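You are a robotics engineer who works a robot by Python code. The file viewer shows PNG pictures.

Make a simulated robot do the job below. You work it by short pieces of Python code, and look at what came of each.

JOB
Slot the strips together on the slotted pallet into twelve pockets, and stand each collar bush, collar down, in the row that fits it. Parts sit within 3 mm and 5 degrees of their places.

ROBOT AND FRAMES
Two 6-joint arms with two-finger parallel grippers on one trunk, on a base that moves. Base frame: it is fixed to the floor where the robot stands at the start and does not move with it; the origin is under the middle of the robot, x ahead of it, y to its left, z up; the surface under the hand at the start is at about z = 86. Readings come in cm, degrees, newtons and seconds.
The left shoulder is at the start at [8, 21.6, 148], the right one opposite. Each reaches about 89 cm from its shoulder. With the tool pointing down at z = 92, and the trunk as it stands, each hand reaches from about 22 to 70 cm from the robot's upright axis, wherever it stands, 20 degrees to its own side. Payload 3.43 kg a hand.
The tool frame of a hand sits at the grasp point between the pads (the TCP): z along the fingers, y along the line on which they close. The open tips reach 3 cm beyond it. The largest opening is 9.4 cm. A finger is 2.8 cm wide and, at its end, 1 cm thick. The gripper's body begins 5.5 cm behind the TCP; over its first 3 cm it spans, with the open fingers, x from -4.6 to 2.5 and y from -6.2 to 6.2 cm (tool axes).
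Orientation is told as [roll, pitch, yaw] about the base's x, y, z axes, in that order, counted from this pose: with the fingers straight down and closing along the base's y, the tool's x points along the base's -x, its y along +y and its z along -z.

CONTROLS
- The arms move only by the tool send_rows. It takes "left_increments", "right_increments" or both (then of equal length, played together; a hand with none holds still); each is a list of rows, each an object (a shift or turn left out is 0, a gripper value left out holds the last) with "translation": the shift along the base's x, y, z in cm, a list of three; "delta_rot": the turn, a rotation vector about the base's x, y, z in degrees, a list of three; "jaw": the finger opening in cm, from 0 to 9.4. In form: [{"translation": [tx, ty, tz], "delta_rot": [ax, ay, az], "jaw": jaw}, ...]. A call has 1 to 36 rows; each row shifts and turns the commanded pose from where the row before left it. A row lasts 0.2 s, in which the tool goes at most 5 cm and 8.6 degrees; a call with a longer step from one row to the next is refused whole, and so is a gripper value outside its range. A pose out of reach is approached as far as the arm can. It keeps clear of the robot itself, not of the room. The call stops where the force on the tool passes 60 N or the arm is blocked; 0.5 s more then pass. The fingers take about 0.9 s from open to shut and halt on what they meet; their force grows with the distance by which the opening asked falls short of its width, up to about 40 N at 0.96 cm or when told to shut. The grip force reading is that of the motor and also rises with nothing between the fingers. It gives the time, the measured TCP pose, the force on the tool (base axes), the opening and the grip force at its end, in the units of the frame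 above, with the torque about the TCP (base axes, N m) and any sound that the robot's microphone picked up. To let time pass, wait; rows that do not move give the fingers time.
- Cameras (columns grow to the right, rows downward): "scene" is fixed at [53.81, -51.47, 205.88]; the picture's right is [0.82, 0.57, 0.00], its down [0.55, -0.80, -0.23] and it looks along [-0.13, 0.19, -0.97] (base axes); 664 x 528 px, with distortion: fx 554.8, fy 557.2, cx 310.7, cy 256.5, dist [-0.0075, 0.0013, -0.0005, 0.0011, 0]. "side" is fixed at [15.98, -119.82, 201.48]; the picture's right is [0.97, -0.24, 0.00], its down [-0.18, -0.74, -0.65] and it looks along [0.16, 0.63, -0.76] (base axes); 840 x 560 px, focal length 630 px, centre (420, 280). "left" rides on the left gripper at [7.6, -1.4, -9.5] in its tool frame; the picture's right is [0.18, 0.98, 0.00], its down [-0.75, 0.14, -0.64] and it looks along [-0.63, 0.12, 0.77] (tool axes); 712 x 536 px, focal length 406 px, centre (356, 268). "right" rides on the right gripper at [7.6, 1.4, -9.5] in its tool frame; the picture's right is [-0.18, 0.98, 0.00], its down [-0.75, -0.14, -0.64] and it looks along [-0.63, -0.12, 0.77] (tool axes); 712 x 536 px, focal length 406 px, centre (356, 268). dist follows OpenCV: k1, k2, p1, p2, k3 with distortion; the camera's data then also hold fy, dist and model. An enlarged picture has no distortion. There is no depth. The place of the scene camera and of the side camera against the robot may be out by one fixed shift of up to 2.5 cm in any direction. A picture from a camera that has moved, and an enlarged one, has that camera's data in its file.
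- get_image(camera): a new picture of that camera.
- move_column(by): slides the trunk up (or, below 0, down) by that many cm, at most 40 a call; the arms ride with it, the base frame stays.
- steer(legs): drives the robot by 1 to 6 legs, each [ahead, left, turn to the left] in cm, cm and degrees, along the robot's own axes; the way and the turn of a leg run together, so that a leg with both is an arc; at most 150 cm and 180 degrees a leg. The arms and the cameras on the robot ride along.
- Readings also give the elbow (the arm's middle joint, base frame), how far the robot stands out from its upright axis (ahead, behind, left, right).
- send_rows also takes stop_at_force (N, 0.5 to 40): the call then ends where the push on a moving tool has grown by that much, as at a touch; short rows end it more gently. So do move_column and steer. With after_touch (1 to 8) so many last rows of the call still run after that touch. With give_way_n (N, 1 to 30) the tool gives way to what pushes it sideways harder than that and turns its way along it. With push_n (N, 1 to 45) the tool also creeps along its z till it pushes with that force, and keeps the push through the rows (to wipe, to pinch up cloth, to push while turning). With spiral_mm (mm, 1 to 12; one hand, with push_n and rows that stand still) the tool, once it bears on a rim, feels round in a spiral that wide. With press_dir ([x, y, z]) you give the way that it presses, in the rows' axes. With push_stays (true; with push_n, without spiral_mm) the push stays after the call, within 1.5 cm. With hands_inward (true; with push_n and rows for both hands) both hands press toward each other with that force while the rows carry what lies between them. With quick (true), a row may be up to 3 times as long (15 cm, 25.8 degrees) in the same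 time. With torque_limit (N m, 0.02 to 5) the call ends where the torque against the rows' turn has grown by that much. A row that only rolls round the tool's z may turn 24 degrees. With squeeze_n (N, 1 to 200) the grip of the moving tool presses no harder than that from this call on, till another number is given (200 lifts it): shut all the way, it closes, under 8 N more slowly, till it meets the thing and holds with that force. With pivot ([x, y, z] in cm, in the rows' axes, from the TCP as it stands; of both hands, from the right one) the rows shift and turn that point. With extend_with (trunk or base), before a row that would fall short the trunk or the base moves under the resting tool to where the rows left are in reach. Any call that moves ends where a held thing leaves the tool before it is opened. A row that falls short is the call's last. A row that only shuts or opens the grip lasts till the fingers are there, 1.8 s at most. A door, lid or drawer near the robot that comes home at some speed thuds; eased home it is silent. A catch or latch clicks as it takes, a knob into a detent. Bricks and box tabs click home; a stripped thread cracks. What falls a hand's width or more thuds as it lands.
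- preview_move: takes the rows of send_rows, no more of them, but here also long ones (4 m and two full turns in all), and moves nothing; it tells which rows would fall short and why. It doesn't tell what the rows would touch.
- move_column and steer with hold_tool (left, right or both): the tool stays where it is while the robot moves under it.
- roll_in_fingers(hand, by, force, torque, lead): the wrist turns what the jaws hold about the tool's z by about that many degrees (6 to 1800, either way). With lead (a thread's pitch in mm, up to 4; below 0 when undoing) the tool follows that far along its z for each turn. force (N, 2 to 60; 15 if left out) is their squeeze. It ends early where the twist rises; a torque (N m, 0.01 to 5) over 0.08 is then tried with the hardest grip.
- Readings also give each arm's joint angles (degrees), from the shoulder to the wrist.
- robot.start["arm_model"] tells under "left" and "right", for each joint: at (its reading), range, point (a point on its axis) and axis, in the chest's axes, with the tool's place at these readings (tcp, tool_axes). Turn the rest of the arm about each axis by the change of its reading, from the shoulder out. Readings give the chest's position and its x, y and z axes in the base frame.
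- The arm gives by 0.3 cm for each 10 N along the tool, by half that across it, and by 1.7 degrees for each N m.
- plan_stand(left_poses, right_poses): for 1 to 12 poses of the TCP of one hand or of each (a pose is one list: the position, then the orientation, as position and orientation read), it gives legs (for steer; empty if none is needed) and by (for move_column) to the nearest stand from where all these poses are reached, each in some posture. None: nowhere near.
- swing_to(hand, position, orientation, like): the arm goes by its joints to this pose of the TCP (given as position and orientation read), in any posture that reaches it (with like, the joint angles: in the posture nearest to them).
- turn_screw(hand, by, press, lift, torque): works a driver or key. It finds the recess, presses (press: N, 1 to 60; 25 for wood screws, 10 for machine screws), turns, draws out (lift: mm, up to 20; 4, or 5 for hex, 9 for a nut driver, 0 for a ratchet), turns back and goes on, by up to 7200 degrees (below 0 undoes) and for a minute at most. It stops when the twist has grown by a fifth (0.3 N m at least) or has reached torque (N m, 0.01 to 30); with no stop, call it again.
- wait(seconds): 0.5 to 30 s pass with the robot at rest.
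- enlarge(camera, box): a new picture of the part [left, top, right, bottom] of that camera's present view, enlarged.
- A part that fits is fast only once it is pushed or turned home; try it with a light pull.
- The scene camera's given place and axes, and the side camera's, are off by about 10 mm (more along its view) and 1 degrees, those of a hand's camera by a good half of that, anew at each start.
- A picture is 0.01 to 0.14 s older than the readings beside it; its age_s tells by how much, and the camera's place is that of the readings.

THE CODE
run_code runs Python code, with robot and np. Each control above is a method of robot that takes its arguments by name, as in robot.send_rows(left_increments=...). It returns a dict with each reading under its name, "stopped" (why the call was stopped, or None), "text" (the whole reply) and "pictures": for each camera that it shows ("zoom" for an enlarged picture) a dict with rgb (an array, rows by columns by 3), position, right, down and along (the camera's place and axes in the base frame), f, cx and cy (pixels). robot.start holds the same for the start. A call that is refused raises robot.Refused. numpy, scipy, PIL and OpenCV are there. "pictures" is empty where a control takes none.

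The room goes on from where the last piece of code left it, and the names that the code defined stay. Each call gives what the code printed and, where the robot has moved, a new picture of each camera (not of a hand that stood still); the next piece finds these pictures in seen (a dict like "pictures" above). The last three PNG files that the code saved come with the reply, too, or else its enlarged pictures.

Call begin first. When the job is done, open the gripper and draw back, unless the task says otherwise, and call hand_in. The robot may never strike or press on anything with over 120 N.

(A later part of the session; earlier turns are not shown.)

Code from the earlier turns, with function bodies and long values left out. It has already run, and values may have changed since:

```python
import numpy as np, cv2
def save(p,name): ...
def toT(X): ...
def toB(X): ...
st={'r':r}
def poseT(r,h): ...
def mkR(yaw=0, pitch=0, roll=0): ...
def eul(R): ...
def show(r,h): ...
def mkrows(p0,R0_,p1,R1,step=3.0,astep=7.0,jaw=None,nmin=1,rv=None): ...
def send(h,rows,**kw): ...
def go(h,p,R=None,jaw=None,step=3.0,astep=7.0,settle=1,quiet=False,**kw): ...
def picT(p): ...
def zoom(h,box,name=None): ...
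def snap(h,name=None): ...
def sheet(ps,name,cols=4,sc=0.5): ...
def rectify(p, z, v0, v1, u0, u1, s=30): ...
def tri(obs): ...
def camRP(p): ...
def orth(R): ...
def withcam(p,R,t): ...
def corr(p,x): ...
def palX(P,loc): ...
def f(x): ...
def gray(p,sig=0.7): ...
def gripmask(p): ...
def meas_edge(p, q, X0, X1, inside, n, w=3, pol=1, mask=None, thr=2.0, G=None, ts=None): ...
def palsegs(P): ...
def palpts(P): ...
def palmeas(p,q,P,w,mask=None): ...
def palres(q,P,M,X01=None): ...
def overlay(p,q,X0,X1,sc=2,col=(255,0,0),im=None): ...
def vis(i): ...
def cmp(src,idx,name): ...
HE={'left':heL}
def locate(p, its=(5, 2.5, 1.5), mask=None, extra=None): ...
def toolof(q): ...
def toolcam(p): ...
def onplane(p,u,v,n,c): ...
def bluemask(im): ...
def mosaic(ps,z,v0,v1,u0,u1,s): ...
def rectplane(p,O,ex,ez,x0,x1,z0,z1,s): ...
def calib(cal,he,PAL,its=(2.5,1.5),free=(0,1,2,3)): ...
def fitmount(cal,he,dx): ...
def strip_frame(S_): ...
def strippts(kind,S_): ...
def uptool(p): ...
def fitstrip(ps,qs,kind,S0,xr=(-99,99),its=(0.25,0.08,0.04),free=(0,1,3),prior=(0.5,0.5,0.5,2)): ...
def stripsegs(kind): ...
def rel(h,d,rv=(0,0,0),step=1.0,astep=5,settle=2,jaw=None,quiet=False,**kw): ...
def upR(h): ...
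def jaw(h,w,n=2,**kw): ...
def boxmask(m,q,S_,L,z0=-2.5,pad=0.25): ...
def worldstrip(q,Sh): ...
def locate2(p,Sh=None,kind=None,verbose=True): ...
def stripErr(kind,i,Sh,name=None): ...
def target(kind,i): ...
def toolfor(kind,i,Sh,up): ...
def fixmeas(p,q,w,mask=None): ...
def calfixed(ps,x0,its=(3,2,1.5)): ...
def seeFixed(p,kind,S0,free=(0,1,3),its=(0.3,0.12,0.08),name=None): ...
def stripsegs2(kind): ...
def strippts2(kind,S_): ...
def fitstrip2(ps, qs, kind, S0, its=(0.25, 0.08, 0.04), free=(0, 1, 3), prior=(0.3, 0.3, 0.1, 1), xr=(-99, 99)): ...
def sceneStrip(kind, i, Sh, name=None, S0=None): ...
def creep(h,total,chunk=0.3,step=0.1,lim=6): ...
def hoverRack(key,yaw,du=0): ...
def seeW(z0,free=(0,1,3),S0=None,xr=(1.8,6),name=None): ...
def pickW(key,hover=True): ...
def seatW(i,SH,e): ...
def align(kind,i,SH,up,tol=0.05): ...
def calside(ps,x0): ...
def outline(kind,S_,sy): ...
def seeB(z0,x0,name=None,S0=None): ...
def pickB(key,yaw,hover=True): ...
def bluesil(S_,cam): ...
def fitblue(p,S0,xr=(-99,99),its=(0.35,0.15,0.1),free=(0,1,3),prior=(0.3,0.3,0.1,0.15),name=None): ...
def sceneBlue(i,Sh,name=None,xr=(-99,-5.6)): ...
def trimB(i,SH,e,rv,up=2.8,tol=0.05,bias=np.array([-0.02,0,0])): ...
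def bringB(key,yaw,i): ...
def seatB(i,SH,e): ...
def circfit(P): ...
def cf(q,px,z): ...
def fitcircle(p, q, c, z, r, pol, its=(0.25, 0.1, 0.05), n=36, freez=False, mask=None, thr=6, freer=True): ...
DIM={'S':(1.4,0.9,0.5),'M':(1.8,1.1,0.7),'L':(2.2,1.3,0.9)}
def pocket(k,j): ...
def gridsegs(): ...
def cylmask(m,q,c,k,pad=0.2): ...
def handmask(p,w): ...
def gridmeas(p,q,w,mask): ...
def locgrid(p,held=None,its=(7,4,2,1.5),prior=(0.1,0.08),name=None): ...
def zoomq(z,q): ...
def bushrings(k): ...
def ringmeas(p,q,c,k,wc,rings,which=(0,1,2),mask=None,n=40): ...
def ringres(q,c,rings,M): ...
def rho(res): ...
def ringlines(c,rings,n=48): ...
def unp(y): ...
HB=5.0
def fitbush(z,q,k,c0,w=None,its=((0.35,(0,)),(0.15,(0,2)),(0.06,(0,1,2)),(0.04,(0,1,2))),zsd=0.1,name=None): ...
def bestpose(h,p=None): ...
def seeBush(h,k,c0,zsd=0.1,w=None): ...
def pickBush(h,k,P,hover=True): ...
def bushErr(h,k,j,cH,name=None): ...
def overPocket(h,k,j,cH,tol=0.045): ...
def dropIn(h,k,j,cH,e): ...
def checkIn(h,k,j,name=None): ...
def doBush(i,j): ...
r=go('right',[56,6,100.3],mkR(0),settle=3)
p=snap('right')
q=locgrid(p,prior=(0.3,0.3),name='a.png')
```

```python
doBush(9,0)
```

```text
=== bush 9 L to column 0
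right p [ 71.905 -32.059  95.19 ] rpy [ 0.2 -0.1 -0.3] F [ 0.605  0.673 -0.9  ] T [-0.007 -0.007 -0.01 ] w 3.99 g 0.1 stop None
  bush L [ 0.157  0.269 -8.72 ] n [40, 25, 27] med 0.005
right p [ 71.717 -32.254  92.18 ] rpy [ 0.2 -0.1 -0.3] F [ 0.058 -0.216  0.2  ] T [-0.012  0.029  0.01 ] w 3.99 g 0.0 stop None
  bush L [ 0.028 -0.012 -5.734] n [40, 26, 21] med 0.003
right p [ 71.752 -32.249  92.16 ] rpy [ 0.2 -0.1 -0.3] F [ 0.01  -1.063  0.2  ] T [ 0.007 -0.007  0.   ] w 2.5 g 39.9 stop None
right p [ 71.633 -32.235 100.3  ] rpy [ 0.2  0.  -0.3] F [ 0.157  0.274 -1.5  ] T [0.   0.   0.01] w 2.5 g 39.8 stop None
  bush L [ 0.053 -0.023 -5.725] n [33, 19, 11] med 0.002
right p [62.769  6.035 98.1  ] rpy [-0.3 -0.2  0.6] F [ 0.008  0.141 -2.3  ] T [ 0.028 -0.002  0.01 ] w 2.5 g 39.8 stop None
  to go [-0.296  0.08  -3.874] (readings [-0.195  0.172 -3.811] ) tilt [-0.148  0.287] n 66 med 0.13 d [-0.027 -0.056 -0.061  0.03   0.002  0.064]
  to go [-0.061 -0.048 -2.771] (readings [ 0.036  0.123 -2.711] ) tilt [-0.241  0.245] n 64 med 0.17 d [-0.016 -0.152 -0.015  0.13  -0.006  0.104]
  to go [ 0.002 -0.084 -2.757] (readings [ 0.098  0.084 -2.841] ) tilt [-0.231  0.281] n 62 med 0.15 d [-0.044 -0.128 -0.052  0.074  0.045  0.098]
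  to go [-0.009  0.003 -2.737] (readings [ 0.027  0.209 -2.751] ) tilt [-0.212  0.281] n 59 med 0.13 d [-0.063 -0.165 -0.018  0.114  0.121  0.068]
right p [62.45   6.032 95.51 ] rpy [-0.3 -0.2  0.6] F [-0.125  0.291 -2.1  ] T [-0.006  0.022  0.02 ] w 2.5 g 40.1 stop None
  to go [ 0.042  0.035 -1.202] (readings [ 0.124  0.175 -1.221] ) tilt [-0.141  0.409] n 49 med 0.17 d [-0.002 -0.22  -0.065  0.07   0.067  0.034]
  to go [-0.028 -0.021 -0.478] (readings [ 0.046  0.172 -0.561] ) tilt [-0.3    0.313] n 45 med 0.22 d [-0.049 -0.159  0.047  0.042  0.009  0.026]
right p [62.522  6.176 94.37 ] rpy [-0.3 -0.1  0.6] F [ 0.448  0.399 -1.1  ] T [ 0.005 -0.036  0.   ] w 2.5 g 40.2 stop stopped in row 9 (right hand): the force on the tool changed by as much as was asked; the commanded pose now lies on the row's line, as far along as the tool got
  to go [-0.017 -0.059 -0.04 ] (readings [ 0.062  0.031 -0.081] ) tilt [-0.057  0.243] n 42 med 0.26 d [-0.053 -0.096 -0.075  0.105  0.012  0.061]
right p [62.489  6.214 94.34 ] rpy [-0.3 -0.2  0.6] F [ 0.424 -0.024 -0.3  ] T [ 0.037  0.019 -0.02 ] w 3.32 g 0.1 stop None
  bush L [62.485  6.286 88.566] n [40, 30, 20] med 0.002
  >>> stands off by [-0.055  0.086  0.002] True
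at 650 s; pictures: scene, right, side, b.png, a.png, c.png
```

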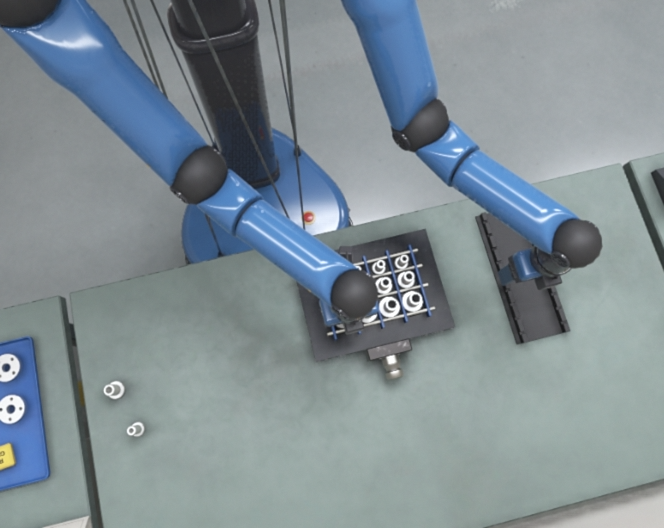

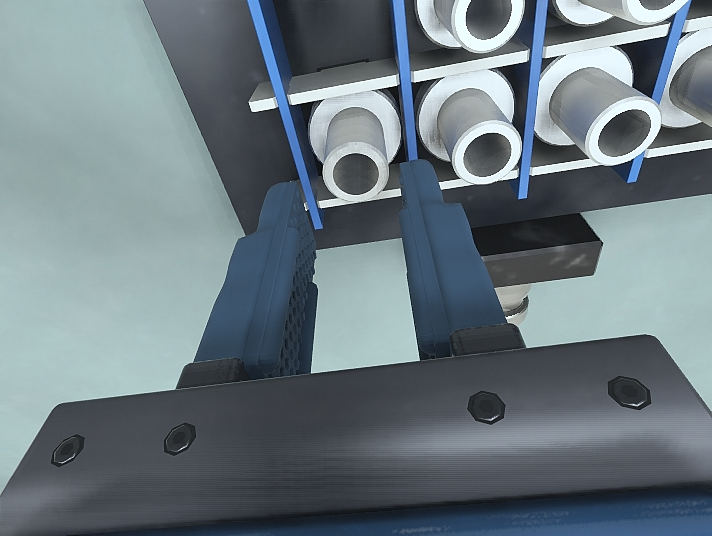

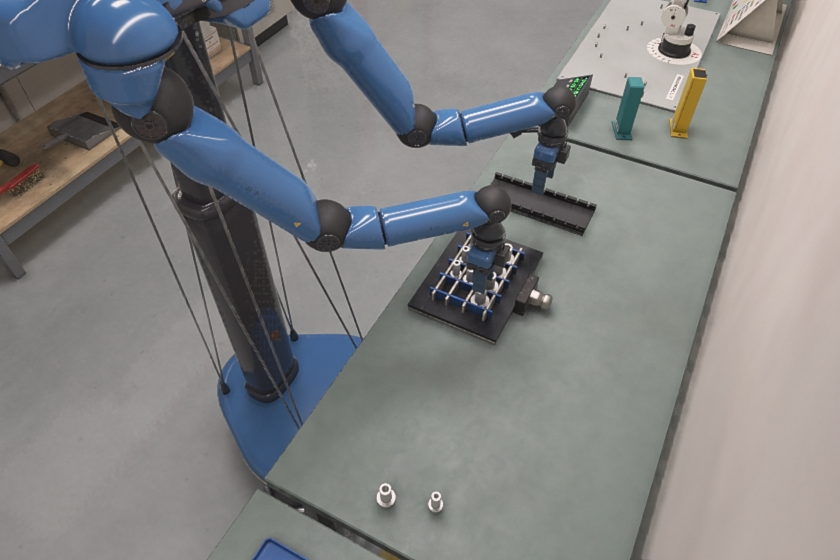

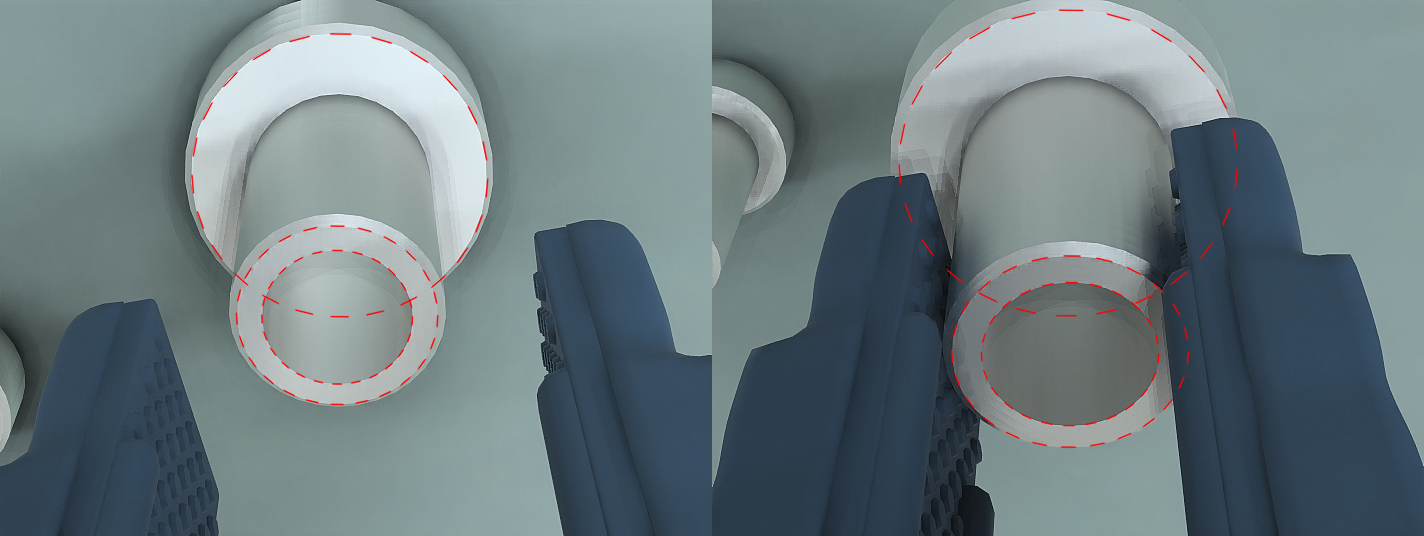

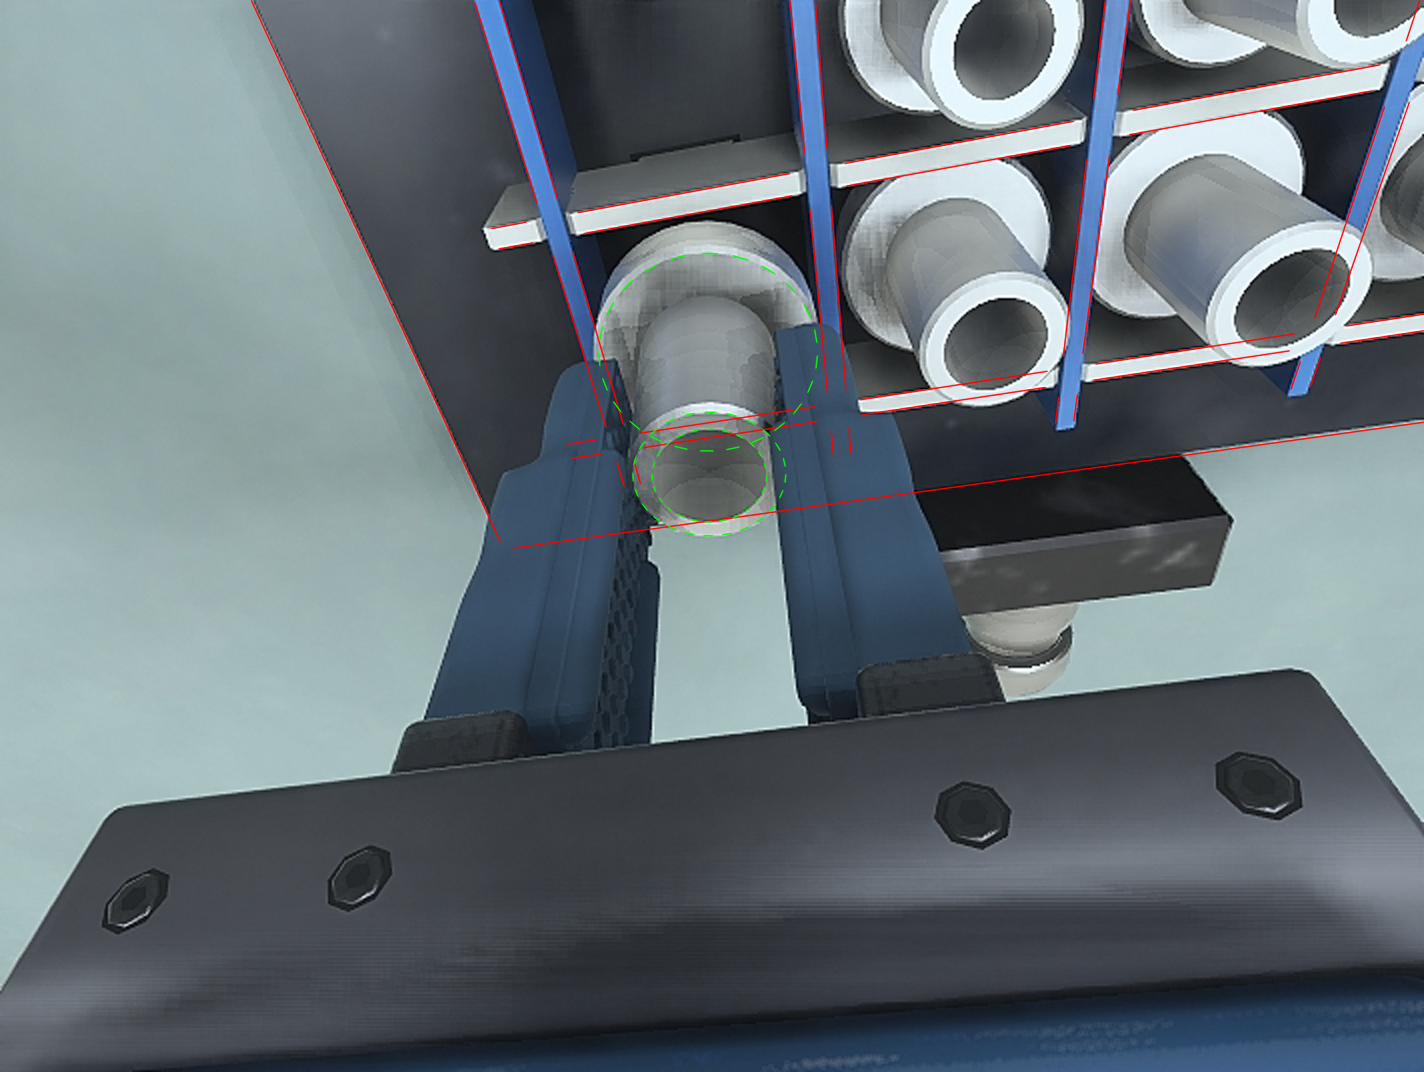

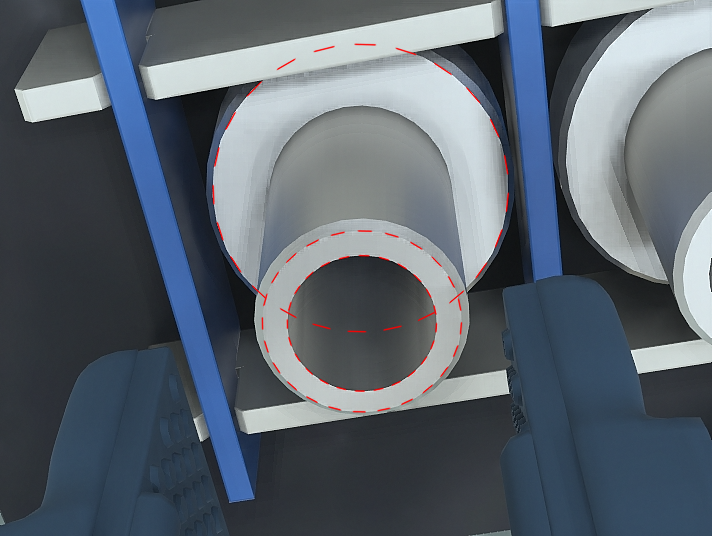

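```python
doBush(8,0)
doBush(10,0)
```

```text
=== bush 8 M to column 0
right p [ 65.801 -42.601  95.19 ] rpy [-0.  -0.2  0.4] F [-0.083 -0.208  0.4  ] T [0.03  0.027 0.03 ] w 3.62 g 0.0 stop None
  bush M [ 0.276  0.154 -8.758] n [37, 21, 27] med 0.004
right p [ 65.665 -42.614  91.91 ] rpy [-0.2 -0.2  0.1] F [ 0.042 -0.498 -0.7  ] T [-0.036 -0.005  0.01 ] w 3.62 g 0.0 stop None
  bush M [ 0.129  0.082 -5.522] n [40, 29, 16] med 0.003
right p [ 65.722 -42.617  91.89 ] rpy [0.3 0.4 0.2] F [-0.049 -0.847  0.1  ] T [ 0.04  -0.045  0.   ] w 2.07 g 39.8 stop None
right p [ 65.813 -42.63  100.2  ] rpy [0.2 0.3 0.1] F [ 0.25  -0.581 -1.9  ] T [0.022 0.006 0.01 ] w 2.07 g 39.9 stop None
  bush M [ 0.16  -0.02  -5.539] n [34, 15, 14] med 0.003
right p [58.319  6.128 97.88 ] rpy [-0.3 -0.2  0.3] F [-0.258  0.44  -0.8  ] T [-0.022 -0.006 -0.02 ] w 2.07 g 39.9 stop None
  to go [-0.236 -0.048 -3.658] (readings [-0.238  0.049 -3.777] ) tilt [-0.122  0.358] n 76 med 0.20 d [-0.009 -0.09   0.001  0.18   0.025  0.112]
  to go [ 0.072  0.004 -2.891] (readings [ 0.137  0.034 -2.877] ) tilt [-0.121  0.317] n 77 med 0.23 d [ 0.035 -0.129 -0.091  0.082  0.028  0.029]
  to go [ 0.039 -0.01  -2.911] (readings [ 0.108  0.022 -2.897] ) tilt [-0.159  0.318] n 81 med 0.24 d [-0.004 -0.122 -0.079  0.084  0.026  0.021]
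right p [58.069  6.214 95.34 ] rpy [-0.3 -0.2  0.3] F [ 0.383 -0.73  -1.7  ] T [ 0.012 -0.029  0.03 ] w 2.07 g 39.6 stop None
  to go [ 0.013 -0.101 -1.103] (readings [ 0.013 -0.037 -1.237] ) tilt [-0.142  0.335] n 65 med 0.23 d [ 0.033 -0.17  -0.062  0.105  0.001  0.021]
  to go [ 0.129  0.028 -0.407] (readings [ 0.311  0.109 -0.307] ) tilt [-0.179  0.362] n 61 med 0.26 d [ 0.012 -0.199 -0.096  0.035  0.014  0.087]
right p [57.931  6.037 94.19 ] rpy [-0.3 -0.1  0.3] F [-0.424  0.024 -2.1  ] T [-0.006  0.022  0.04 ] w 2.07 g 39.9 stop stopped in row 8 (right hand): the force on the tool changed by as much as was asked; the commanded pose now lies on the row's line, as far along as the tool got
  to go [-0.027  0.015 -0.063] (readings [ 0.16   0.14  -0.087] ) tilt [-0.127  0.369] n 55 med 0.26 d [-0.018 -0.22  -0.031  0.03   0.061  0.031]
right p [57.917  6.038 94.17 ] rpy [-0.3 -0.2  0.3] F [-0.772  0.115  0.1  ] T [-0.001 -0.014 -0.02 ] w 2.87 g 0.1 stop None
  bush M [57.975  6.148 88.581] n [40, 34, 21] med 0.002
  >>> stands off by [ 0.034 -0.019  0.017] True
=== bush 10 S to column 0
right p [ 74.406 -39.286  95.42 ] rpy [ 0.2 -0.1  0.2] F [-0.324  0.515 -0.7  ] T [0.007 0.007 0.04 ] w 3.2 g 0.0 stop None
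  bush S [ 0.189  0.446 -8.952] n [40, 21, 25] med 0.005
right p [ 74.384 -39.668  92.29 ] rpy [ 0.2 -0.1  0.2] F [ 0.034 -0.639  0.5  ] T [ 0.007 -0.007  0.01 ] w 3.2 g 0.1 stop None
  bush S [ 0.123 -0.002 -5.741] n [40, 29, 10] med 0.003
right p [ 74.412 -39.669  92.25 ] rpy [ 0.2 -0.1  0.2] F [-0.166 -0.415  0.1  ] T [ 0.013 -0.015 -0.04 ] w 1.66 g 39.4 stop None
right p [ 74.319 -39.579 100.25 ] rpy [ 0.2 -0.1  0.2] F [ 0.764 -0.257 -1.8  ] T [ 0.007 -0.007  0.02 ] w 1.66 g 40.2 stop None
  bush S [ 0.133 -0.025 -5.733] n [31, 13, 5] med 0.002
right p [54.38  5.98 97.96] rpy [ 0.2 -0.1  0.2] F [-0.125  0.291 -0.5  ] T [ 0.012 -0.029  0.01 ] w 1.66 g 39.8 stop None
  to go [-0.184 -0.033 -3.723] (readings [-0.116  0.115 -3.663] ) tilt [-0.053 -0.169] n 80 med 0.19 d [ 0.1   -0.109 -0.043  0.099  0.057  0.073]
  to go [-0.101  0.071 -2.771] (readings [-0.063  0.175 -2.683] ) tilt [ 0.048 -0.16 ] n 78 med 0.18 d [ 0.034 -0.148 -0.019 -0.023  0.023  0.   ]
  to go [ 0.09  -0.008 -2.677] (readings [ 0.158  0.063 -2.673] ) tilt [ 0.057 -0.175] n 74 med 0.18 d [ 0.049 -0.167  0.023 -0.008 -0.015 -0.016]
  to go [-0.035  0.004 -2.712] (readings [ 0.07   0.146 -2.683] ) tilt [ 0.006 -0.17 ] n 79 med 0.19 d [ 0.067 -0.102 -0.079  0.088  0.047  0.069]
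right p [54.187  6.076 95.6  ] rpy [ 0.2 -0.1  0.2] F [ 0.05  -0.357 -0.8  ] T [ 0.02  -0.022  0.02 ] w 1.66 g 39.9 stop None
  to go [-0.015 -0.037 -1.401] (readings [ 0.077  0.018 -1.303] ) tilt [ 0.037 -0.185] n 64 med 0.19 d [ 0.079 -0.236  0.031  0.069  0.001  0.116]
  to go [ 0.057 -0.096 -0.441] (readings [ 0.23  -0.033 -0.363] ) tilt [-0.088 -0.116] n 44 med 0.21 d [ 0.027 -0.131  0.003  0.086  0.03   0.019]
right p [54.326  6.04  94.36 ] rpy [ 0.2 -0.1  0.2] F [-0.282  0.016 -0.6  ] T [ 0.    0.   -0.03] w 1.66 g 39.8 stop stopped in row 7 (right hand): the force on the tool changed by as much as was asked; the commanded pose now lies on the row's line, as far along as the tool got
  to go [-0.03   0.002 -0.1  ] (readings [-0.063  0.055 -0.063] ) tilt [-0.003 -0.112] n 44 med 0.21 d [ 0.031 -0.117 -0.026  0.081  0.018  0.036]
right p [54.32   6.047 94.35 ] rpy [ 0.1 -0.1  0.2] F [-0.05   0.357  0.2  ] T [-0.001 -0.014 -0.03 ] w 2.47 g 0.1 stop None
  bush S [54.128  6.145 88.594] n [40, 19, 19] med 0.001
  >>> stands off by [-0.013  0.005  0.03 ] True
at 710 s; pictures: scene, right, side, b.png, a.png, c.png
```

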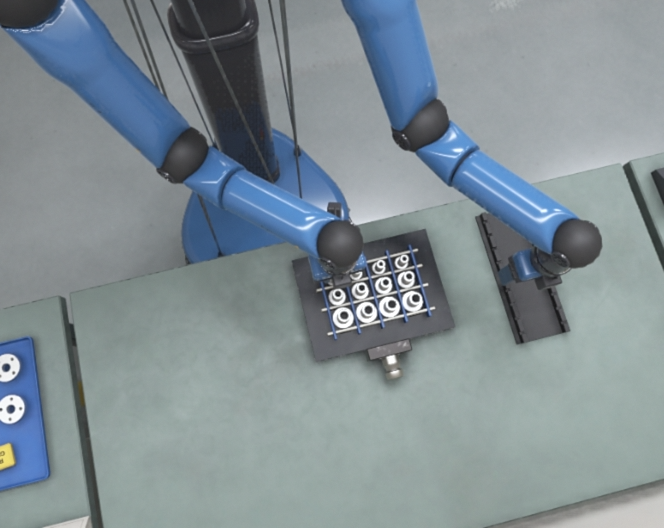

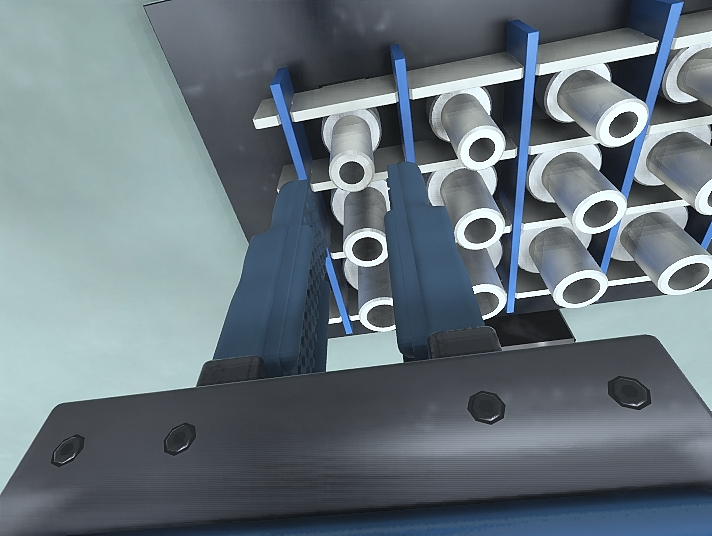

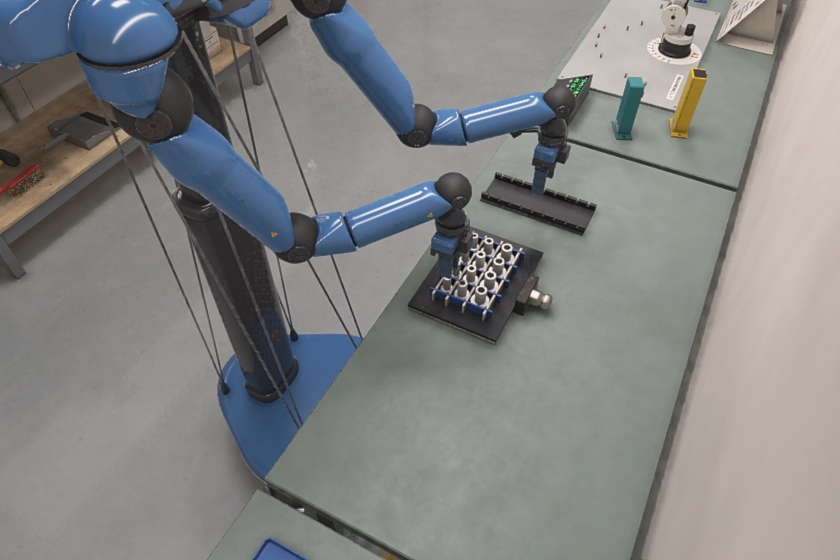

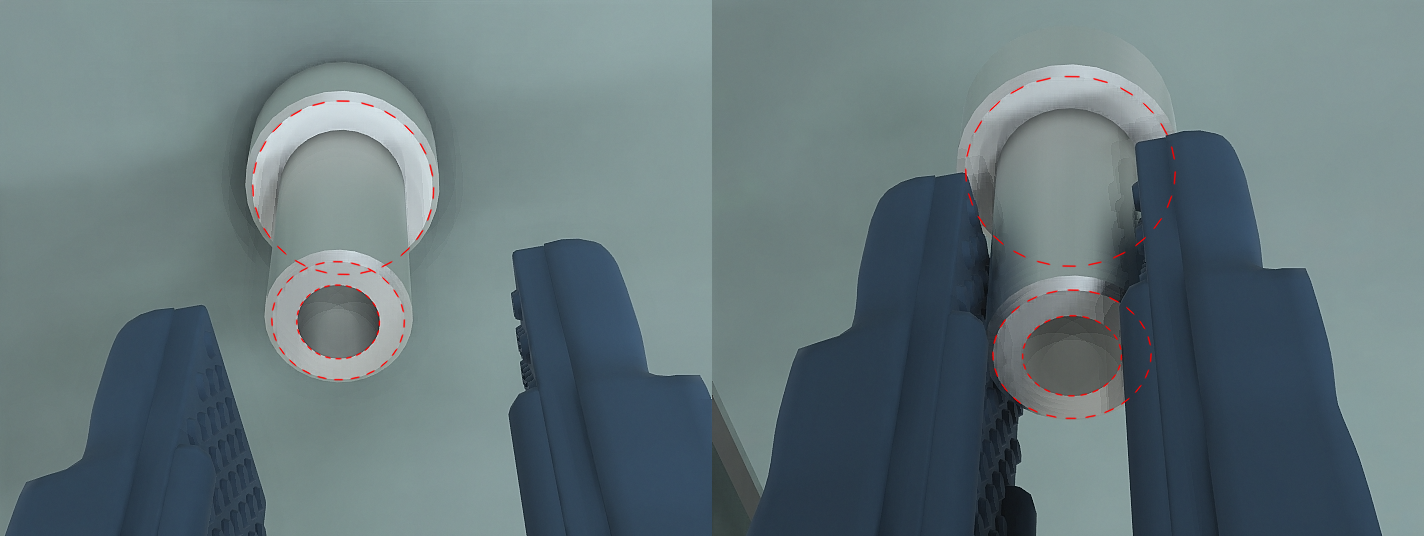

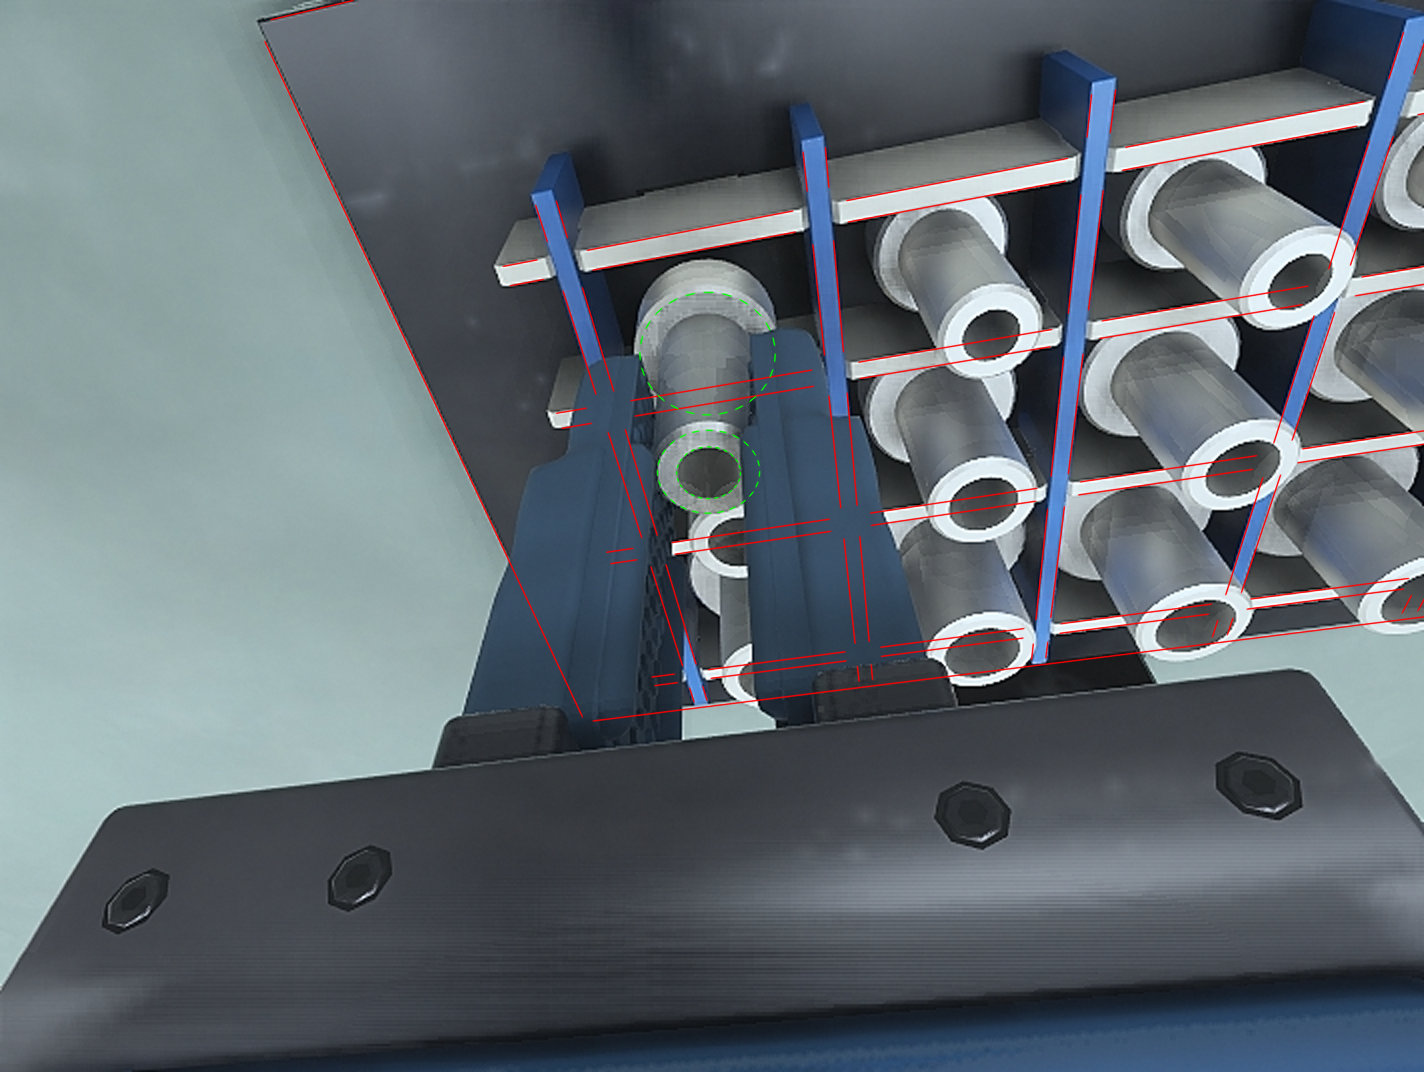

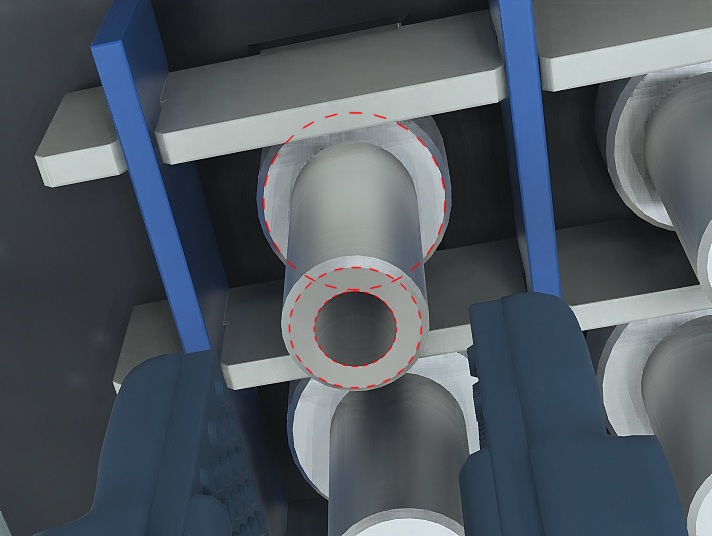

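```python
r=rel('right',[0,0,2.5],settle=0,quiet=True)
r=go('right',[57,-28,101],mkR(0),settle=1); r=jaw('right',9.4,1)
r=go('left',[58,50,102],mkR(0),jaw=9.4,settle=1)
r=robot.wait(seconds=2); st['r']=r
zs=zoom('scene',[308,238,438,345]); q=corr(zs,HE['scene']); im=None
zd=zoom('side',[420,225,530,325],'b.png'); qd=corr(zd,HE['side'])
for k in 'SML':
    for j in range(4):
        T=pocket(k,j)
        y,n,e_=fitcircle(zs,q,T,T[2]+HB,DIM[k][2],1,its=(0.25,0.12,0.07))
        y2,n2,e2=fitcircle(zd,qd,T,T[2]+HB,DIM[k][2],1,its=(0.25,0.12,0.07))
        print(k,j,'scene off mm',np.round((y[:2]-T[:2])*10,1),'bore r %.2f'%y[2],n,'| side off mm',np.round((y2[:2]-T[:2])*10,1),n2)
        im=overlay(zs,q,*ringlines(T,bushrings(k)[:1]),im=im)
save(im,'a.png')
for i in range(4):
    T,yaw=target('W',i); Sw,info=seeFixed(zs,'W',[*T,yaw],its=(0.15,0.1,0.08)); print('W',i,Sw-np.r_[T,yaw])
for i in range(5):
    T,yaw=target('B',i); Sw,info=fitblue(zs,[*T,yaw],prior=(.3,.3,.1,1)); print('B',i,Sw-np.r_[T,yaw])
zf=zoom('scene',[280,190,600,400],'c.png')
```

```text
right p [ 56.849 -28.089 101.07 ] rpy [0.1 0.2 0.1] F [-0.415  0.166  0.   ] T [ 0.007 -0.007 -0.03 ] w 2.47 g 0.1 stop None
right p [ 56.864 -27.955 101.08 ] rpy [0.  0.2 0.1] F [ 0.639  0.034 -0.2  ] T [-0.042  0.017  0.01 ] w 9.34 g 0.1 stop None
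left p [ 57.87   50.181 101.88 ] rpy [ 0.   0.3 -0.1] F [ 0.266 -0.299 -1.   ] T [0.015 0.013 0.03 ] w 9.38 g 0.1 stop None
S 0 scene off mm [-1.3  0.3] bore r 0.48 36 | side off mm [-1.2  0.1] 36
S 1 scene off mm [-1.4  0.3] bore r 0.48 36 | side off mm [-1.3  0.4] 36
S 2 scene off mm [-1.7  0.8] bore r 0.47 36 | side off mm [-1.6  1.3] 36
S 3 scene off mm [-1.   0.2] bore r 0.48 36 | side off mm [-0.9  1.2] 36
M 0 scene off mm [-0.9  0.2] bore r 0.68 36 | side off mm [-0.6 -0.1] 36
M 1 scene off mm [-1.6  0.2] bore r 0.68 36 | side off mm [-1.3  0.3] 36
M 2 scene off mm [-0.7  0.4] bore r 0.68 36 | side off mm [-0.4  0.9] 36
M 3 scene off mm [-1.4 -0.3] bore r 0.68 36 | side off mm [-1.1  0.7] 36
L 0 scene off mm [-1.8  1.4] bore r 0.88 36 | side off mm [-1.3  1. ] 36
L 1 scene off mm [-1.   1.4] bore r 0.88 36 | side off mm [-0.5  1.5] 36
L 2 scene off mm [-0.8  0.3] bore r 0.88 36 | side off mm [-0.3  0.8] 36
L 3 scene off mm [-0.7  0.1] bore r 0.88 36 | side off mm [-0.2  1. ] 36
W 0 [-0.057 -0.105  0.     0.029]
W 1 [-0.069 -0.113  0.    -0.011]
W 2 [-0.067 -0.089  0.     0.058]
W 3 [-0.057 -0.064  0.     0.042]
B 0 [-0.071  0.042  0.     0.188]
B 1 [-0.066  0.055  0.     0.335]
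B 2 [-0.065  0.043  0.     0.291]
B 3 [-0.076  0.018  0.     0.092]
B 4 [-0.084  0.005  0.     0.149]
at 719 s; pictures: scene, right, left, side, b.png, a.png, c.png
```

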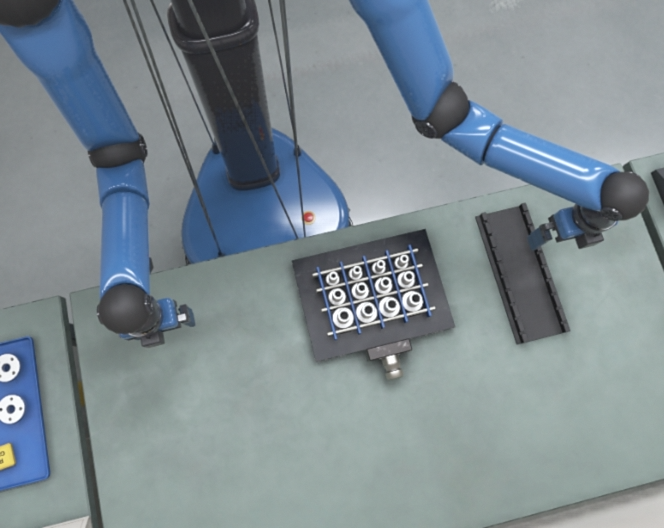

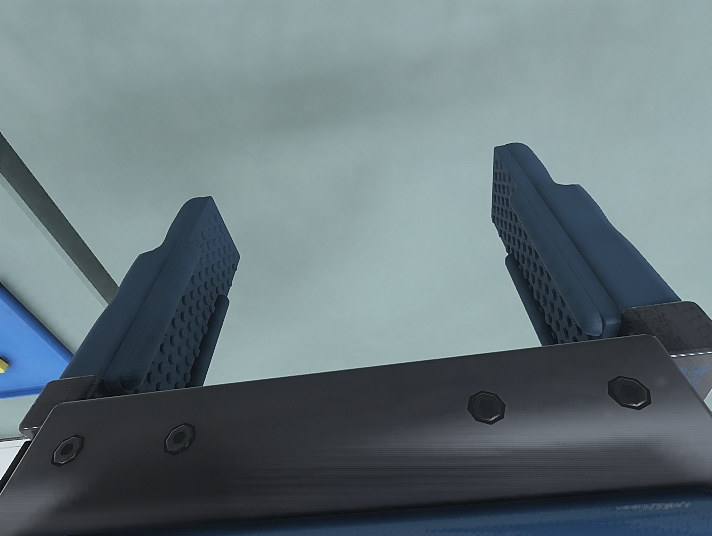

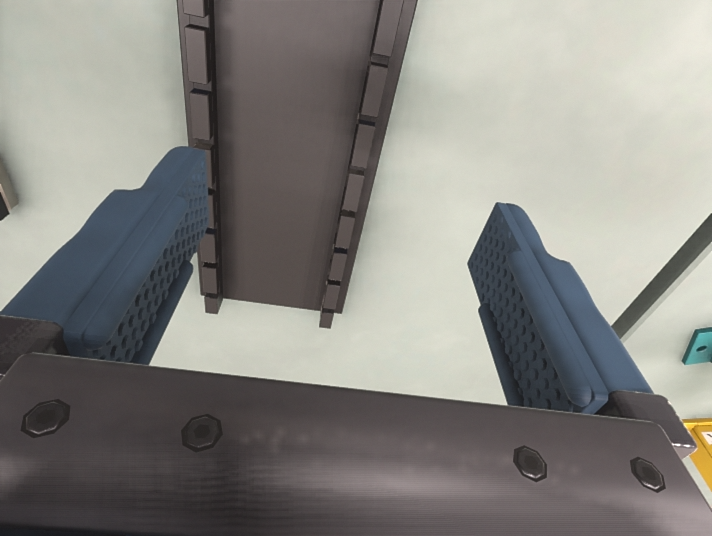

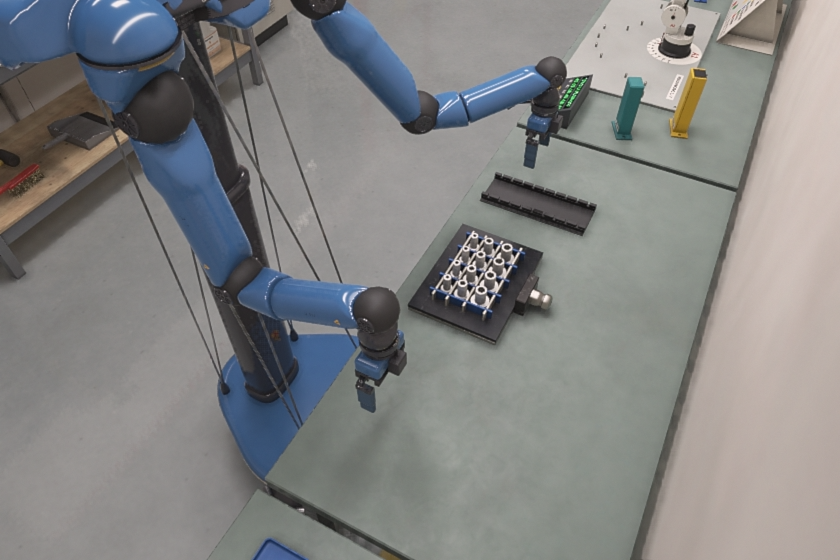

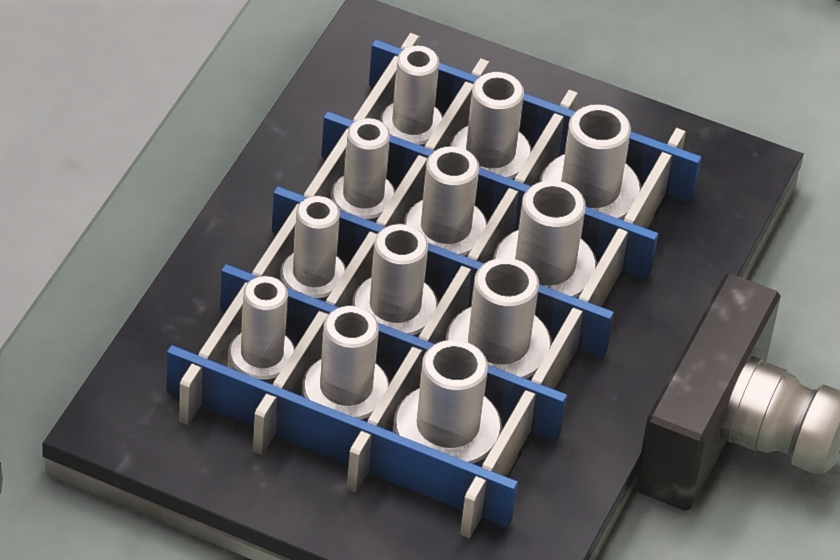

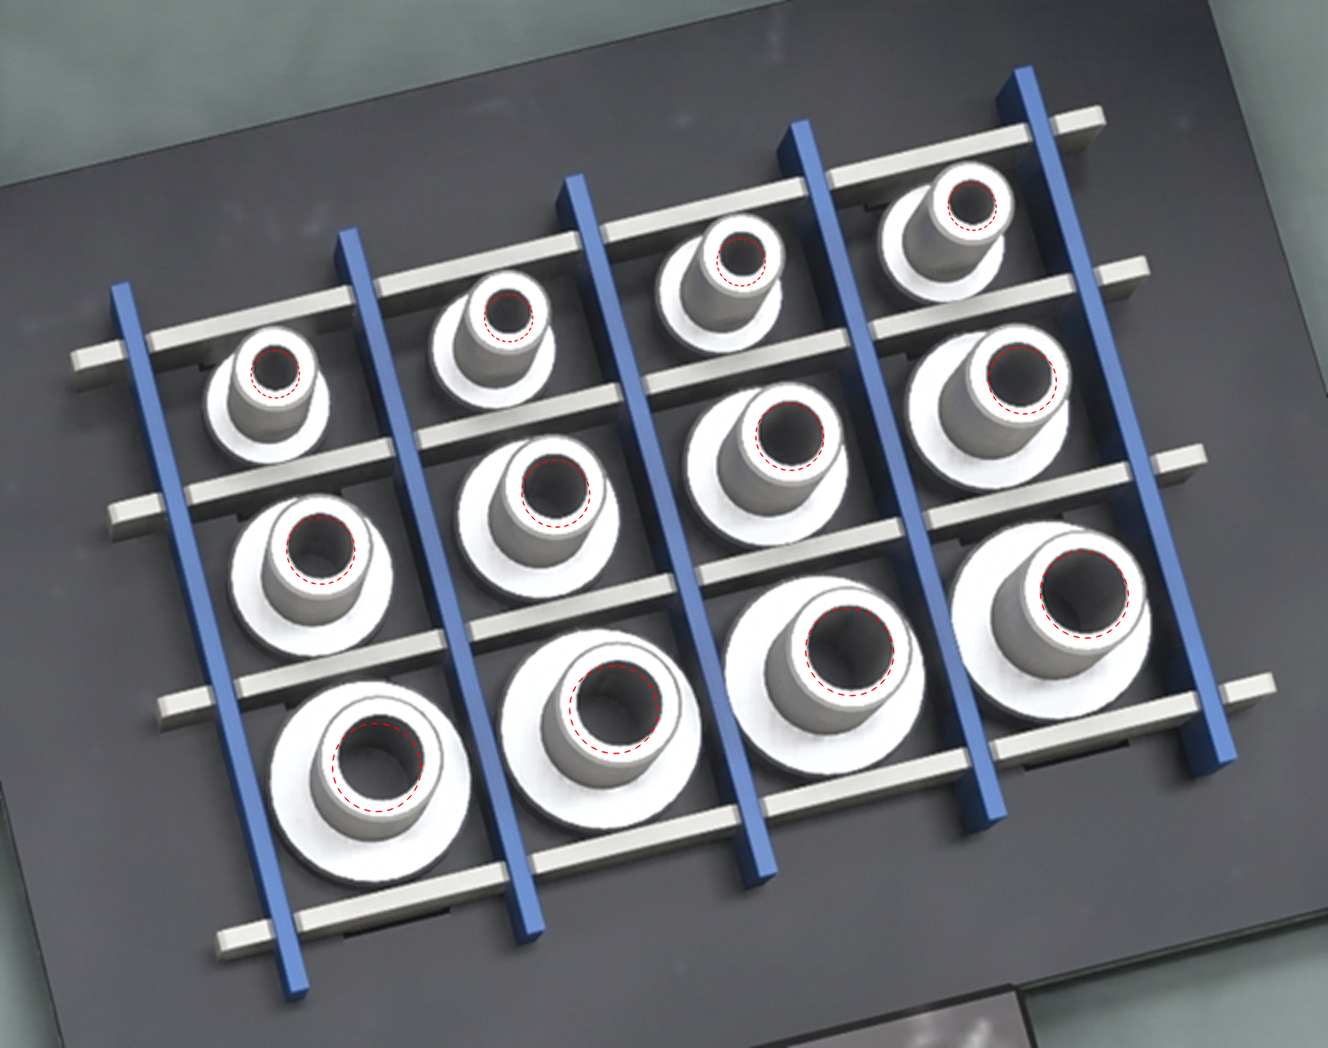

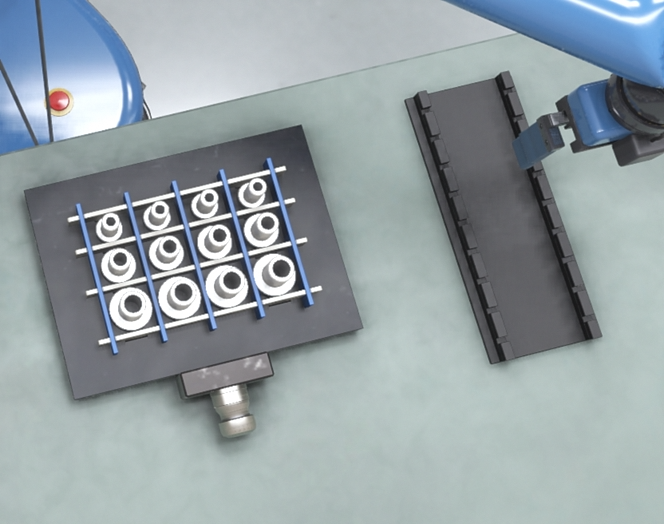

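Request:
hand_in()

```text
Handed in.
```

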